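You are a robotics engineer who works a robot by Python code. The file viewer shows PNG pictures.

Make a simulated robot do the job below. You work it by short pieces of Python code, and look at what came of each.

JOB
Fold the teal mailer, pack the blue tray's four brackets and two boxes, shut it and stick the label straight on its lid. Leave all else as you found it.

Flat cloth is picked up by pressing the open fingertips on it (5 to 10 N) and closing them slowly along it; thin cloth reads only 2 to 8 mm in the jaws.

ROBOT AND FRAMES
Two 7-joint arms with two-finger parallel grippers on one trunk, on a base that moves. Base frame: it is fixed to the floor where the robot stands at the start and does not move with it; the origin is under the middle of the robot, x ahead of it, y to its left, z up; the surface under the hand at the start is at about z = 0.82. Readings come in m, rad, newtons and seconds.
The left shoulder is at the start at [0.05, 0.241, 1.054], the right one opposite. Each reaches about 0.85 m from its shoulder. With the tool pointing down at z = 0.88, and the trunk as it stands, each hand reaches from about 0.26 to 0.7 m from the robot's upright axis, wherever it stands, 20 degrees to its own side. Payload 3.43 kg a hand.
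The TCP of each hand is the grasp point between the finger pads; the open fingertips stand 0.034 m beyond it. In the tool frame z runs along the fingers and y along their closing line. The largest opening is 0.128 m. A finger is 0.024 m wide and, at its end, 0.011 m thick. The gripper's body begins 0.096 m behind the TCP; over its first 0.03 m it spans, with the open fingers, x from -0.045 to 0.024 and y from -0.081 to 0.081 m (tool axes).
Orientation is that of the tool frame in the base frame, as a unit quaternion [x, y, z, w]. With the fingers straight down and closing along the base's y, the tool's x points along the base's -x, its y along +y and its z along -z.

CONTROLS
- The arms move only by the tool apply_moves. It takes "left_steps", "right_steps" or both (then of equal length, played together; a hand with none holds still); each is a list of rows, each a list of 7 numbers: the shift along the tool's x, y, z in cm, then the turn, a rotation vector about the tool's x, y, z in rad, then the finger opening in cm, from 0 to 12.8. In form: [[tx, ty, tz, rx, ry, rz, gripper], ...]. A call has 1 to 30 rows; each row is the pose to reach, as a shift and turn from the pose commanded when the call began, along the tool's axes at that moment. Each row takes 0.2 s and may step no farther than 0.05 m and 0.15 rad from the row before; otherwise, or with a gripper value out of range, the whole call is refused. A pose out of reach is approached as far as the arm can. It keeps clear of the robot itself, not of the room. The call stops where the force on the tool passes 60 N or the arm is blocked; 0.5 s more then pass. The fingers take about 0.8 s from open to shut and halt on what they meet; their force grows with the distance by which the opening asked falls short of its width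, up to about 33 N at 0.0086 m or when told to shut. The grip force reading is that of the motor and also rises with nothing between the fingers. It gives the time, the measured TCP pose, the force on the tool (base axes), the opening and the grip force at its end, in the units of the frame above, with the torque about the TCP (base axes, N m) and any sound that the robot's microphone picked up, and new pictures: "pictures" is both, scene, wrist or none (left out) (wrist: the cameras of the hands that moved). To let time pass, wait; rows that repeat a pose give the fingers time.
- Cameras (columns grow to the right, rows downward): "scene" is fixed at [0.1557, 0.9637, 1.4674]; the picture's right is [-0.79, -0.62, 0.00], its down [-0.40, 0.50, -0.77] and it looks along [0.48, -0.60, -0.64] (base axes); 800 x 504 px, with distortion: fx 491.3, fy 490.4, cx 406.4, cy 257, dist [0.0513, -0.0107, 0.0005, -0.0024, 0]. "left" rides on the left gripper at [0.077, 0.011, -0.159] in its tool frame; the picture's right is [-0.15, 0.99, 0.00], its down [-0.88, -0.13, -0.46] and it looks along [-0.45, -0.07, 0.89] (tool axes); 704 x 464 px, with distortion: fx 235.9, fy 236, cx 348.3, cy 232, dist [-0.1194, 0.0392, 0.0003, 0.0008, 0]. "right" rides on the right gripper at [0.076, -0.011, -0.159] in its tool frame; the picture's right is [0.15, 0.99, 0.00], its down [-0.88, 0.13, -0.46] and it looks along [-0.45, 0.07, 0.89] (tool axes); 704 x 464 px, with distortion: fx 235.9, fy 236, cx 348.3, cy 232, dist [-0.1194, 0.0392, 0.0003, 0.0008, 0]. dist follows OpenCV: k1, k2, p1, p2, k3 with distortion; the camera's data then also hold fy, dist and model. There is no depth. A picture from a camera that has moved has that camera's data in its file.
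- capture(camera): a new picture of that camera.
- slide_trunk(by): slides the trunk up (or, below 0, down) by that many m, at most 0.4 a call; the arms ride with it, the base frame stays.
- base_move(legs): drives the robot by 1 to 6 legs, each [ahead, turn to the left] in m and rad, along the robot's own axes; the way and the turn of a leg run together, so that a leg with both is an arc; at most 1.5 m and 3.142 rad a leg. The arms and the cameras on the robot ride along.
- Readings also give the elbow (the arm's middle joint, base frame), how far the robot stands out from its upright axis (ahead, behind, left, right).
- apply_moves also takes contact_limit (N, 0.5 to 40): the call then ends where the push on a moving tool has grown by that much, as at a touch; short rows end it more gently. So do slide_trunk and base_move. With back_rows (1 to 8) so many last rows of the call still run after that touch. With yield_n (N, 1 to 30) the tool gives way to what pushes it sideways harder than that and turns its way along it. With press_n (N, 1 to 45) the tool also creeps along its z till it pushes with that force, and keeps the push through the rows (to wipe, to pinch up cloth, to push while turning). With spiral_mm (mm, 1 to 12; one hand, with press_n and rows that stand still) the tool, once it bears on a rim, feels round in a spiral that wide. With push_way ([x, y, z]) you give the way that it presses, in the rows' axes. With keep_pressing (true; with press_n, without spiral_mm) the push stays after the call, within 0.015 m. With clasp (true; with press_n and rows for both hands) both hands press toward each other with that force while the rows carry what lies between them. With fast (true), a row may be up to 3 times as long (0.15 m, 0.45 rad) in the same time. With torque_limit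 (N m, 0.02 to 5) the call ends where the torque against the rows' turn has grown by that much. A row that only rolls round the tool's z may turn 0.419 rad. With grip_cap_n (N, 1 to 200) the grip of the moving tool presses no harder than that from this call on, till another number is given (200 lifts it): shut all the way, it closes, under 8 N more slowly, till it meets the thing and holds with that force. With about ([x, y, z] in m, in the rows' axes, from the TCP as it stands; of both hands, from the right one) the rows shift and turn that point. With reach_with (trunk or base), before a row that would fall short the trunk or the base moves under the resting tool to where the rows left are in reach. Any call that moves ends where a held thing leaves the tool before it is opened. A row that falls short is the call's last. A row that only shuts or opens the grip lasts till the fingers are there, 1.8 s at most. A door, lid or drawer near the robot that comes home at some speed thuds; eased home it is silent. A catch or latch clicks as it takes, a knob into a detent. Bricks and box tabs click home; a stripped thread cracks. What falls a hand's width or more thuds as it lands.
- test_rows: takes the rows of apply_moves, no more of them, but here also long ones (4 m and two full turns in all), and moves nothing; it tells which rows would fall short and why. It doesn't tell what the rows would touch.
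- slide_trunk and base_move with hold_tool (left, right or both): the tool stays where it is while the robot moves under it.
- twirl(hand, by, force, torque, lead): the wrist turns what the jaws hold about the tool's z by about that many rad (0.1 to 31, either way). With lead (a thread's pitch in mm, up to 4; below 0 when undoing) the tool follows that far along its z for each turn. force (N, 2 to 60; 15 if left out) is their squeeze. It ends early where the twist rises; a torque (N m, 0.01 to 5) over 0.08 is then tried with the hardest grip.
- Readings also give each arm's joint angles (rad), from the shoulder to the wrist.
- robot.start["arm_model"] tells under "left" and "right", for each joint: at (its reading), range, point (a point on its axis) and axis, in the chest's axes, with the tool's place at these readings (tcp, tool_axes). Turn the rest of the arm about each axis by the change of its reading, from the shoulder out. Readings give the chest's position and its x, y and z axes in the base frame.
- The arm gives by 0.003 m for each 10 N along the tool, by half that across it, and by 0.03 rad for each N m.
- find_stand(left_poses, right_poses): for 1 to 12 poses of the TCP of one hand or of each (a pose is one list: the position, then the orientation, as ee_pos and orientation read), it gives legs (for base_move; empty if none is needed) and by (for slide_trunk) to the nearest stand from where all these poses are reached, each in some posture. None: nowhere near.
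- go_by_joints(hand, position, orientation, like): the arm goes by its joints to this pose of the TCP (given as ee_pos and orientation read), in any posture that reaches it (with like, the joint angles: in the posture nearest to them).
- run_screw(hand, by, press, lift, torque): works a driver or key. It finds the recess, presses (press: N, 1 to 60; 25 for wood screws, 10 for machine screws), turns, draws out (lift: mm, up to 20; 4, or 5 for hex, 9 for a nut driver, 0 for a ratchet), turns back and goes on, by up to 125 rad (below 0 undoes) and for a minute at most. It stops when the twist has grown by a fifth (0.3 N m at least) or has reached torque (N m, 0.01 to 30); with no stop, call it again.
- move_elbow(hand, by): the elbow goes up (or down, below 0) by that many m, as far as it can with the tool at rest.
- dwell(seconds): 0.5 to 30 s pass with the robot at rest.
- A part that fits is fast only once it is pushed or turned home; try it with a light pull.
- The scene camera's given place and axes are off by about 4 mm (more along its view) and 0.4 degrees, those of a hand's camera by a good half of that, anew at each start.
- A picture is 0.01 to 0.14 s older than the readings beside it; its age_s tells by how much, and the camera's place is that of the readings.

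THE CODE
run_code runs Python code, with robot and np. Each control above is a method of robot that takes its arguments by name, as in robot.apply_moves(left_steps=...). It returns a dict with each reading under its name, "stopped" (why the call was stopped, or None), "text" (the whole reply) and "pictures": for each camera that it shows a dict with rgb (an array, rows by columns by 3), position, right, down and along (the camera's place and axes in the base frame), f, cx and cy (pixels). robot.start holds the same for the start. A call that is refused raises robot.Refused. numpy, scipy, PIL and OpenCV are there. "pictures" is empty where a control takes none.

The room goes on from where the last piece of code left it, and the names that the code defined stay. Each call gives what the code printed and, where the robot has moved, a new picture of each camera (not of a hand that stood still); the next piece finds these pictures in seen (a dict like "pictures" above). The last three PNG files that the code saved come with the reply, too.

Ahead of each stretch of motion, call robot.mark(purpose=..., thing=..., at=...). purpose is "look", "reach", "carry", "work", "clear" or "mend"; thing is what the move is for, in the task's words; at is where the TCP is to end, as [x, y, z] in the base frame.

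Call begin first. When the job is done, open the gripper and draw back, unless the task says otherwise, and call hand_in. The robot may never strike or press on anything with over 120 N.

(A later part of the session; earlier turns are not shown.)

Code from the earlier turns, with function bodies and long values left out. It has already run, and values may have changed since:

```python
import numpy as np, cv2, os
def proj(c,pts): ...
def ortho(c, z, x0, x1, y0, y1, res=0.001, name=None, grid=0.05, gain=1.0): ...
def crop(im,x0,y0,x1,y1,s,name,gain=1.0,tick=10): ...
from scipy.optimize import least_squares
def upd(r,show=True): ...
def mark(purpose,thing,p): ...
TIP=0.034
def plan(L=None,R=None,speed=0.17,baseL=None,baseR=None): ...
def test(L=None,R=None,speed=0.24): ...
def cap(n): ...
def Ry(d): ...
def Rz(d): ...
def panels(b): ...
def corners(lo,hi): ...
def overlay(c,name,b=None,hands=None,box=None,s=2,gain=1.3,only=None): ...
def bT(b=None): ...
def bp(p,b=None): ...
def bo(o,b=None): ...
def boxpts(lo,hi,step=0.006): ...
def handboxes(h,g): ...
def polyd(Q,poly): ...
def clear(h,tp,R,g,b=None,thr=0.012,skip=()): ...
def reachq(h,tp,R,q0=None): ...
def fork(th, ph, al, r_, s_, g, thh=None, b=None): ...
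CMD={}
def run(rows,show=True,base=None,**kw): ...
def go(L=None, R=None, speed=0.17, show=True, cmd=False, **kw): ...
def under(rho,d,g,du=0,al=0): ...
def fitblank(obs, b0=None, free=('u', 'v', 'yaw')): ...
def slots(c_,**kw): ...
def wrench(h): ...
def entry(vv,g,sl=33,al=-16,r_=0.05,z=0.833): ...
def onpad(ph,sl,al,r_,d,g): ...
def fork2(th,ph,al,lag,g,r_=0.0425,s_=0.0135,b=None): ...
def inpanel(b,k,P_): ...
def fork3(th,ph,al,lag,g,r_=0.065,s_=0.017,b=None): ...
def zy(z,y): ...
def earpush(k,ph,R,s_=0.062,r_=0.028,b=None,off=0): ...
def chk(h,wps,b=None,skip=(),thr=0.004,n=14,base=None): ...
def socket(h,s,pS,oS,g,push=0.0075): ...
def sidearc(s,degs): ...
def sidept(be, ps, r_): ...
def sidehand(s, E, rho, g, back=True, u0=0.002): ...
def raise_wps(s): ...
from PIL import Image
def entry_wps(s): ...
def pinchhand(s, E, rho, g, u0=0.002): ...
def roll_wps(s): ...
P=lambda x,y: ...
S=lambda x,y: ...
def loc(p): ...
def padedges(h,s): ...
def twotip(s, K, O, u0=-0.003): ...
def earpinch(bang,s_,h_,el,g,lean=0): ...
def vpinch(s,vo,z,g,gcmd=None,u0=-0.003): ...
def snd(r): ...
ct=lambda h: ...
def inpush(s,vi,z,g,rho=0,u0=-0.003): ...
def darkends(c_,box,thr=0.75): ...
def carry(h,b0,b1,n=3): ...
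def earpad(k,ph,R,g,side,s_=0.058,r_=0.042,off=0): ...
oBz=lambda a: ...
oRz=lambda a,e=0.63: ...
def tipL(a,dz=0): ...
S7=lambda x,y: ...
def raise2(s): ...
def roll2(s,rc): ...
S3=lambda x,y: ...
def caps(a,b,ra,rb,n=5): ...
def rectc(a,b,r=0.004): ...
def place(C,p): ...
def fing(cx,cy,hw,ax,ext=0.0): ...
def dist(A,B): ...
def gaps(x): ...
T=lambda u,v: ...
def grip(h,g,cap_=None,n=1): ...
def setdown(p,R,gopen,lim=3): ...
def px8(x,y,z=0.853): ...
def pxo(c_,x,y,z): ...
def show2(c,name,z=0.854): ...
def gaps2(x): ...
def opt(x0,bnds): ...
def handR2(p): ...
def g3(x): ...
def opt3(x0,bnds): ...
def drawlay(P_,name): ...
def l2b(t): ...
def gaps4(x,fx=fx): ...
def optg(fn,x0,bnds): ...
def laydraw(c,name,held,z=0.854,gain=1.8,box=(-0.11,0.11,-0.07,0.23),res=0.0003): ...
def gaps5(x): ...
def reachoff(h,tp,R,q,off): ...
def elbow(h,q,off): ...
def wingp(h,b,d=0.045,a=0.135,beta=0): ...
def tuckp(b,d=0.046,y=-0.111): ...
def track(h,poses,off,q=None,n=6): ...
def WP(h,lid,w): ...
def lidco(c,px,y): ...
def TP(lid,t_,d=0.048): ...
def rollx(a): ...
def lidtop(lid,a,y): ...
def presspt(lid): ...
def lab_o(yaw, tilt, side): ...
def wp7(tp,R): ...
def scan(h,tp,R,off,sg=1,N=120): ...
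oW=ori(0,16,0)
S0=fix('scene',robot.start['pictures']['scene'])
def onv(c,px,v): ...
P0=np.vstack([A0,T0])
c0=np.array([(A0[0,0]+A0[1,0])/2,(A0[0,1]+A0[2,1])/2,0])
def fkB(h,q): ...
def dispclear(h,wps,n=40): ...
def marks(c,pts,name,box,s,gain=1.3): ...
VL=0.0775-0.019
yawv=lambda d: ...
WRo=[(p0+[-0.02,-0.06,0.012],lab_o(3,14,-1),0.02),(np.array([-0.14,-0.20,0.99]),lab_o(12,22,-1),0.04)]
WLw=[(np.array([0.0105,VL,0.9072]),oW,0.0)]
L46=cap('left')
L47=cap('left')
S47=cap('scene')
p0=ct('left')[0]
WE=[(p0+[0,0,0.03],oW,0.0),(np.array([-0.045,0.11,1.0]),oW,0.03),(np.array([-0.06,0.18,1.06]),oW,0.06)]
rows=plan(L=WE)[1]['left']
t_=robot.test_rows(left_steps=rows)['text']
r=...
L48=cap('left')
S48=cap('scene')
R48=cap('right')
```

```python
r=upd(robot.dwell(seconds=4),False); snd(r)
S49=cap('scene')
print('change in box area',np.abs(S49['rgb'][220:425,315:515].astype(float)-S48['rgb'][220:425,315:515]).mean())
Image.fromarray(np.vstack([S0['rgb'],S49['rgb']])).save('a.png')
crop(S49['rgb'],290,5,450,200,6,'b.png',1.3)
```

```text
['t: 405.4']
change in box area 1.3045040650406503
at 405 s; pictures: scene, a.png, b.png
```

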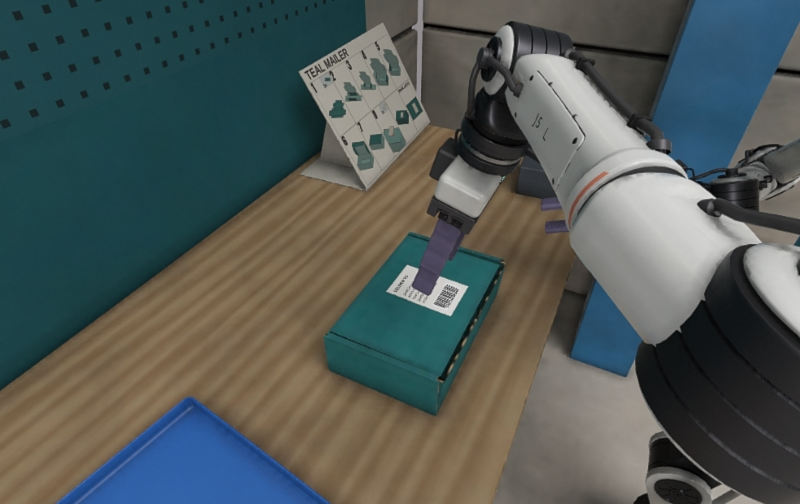

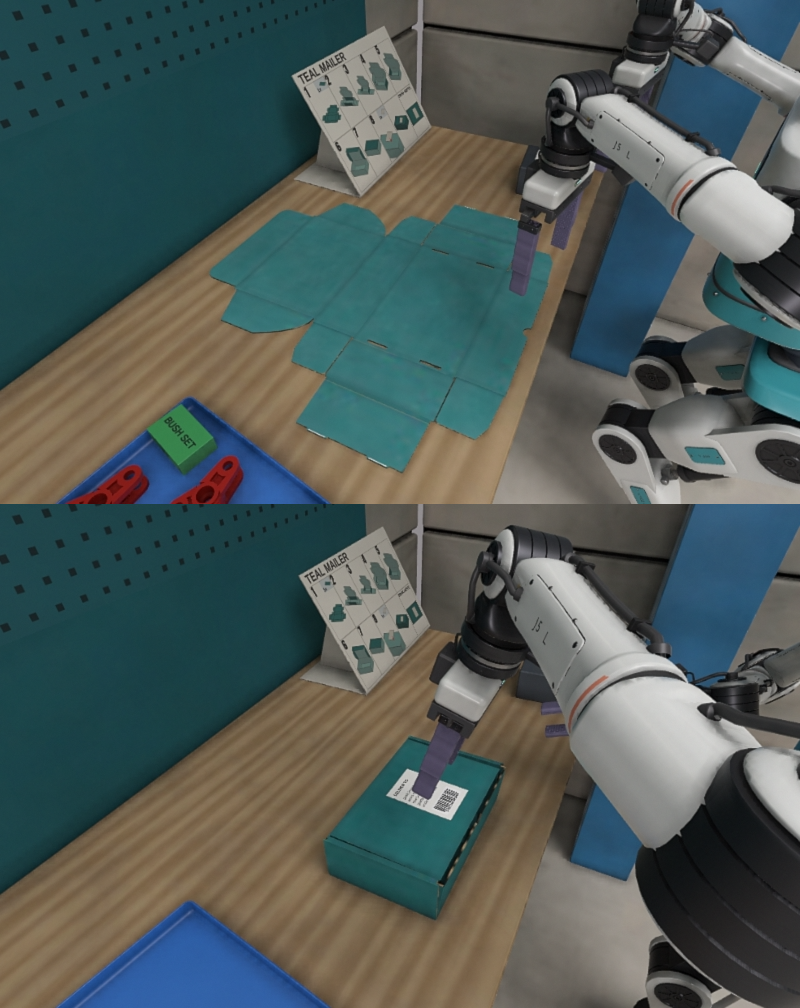

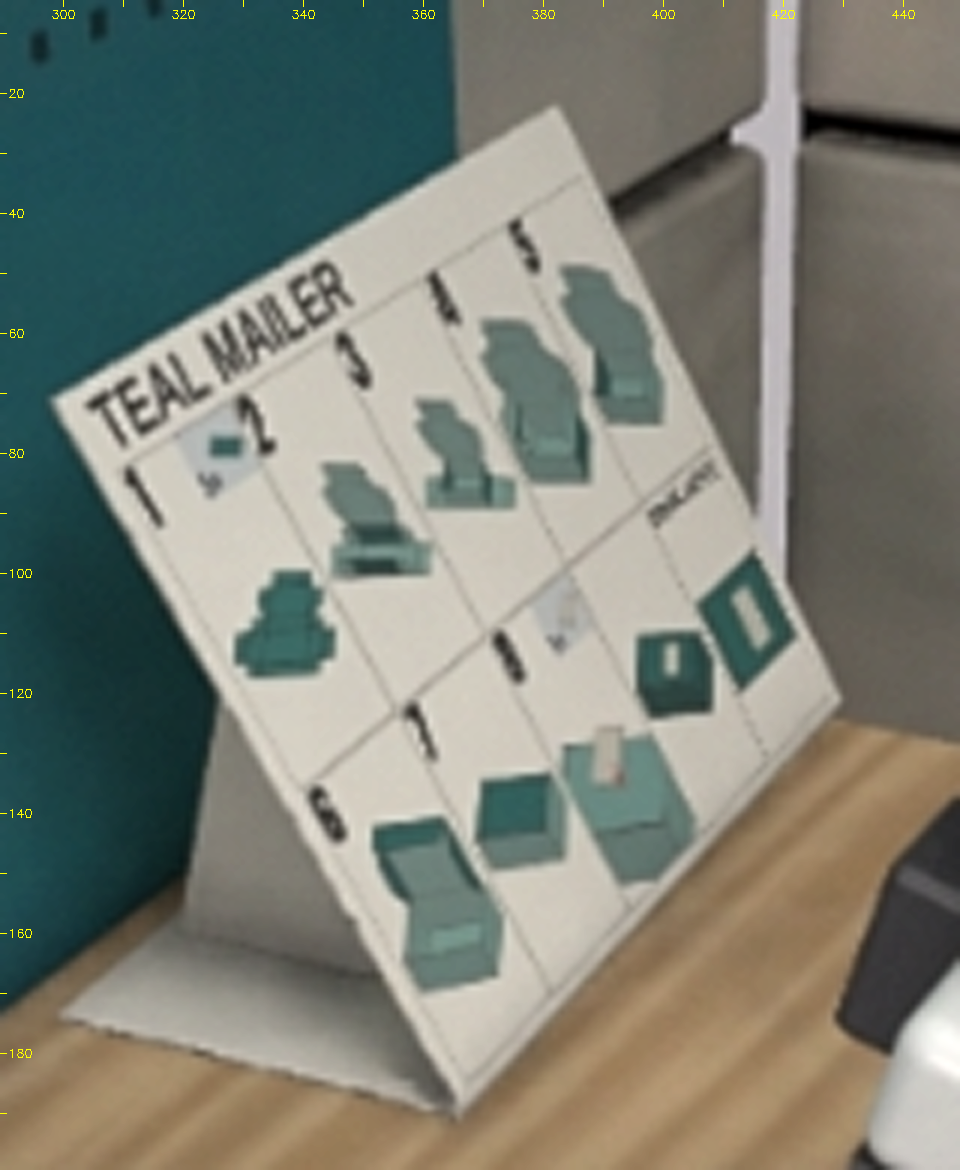

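```python
px2=np.array([(365.7,190.3),(299.3,173.8),(430,120.5),(297.7,70.8),(382,21.5)])
s=least_squares(lambda x:(proj(S49,(P0-c0)@Rz(x[2]).T+c0+[x[0],x[1],0])-px2).ravel(),[0,0,0],x_scale=[.001,.001,.2]); print(s.x.round(4),s.fun.round(1))
print([round(float(np.linalg.norm((Rz(s.x[2])@(p-c0)+c0+[*s.x[:2],0]-p))),3) for p in list(P0)])
```

```text
[ 0.01   -0.029   2.2561] [ 0.5 -0.6 -0.8 -0.1 -0.2  0.4  0.1  0.4  0.3  0.2]
[0.033, 0.025, 0.037, 0.027, 0.032]
at 405 s; pictures: none, as the robot has not moved
```

Request:
hand_in()

```text
Handed in.
```

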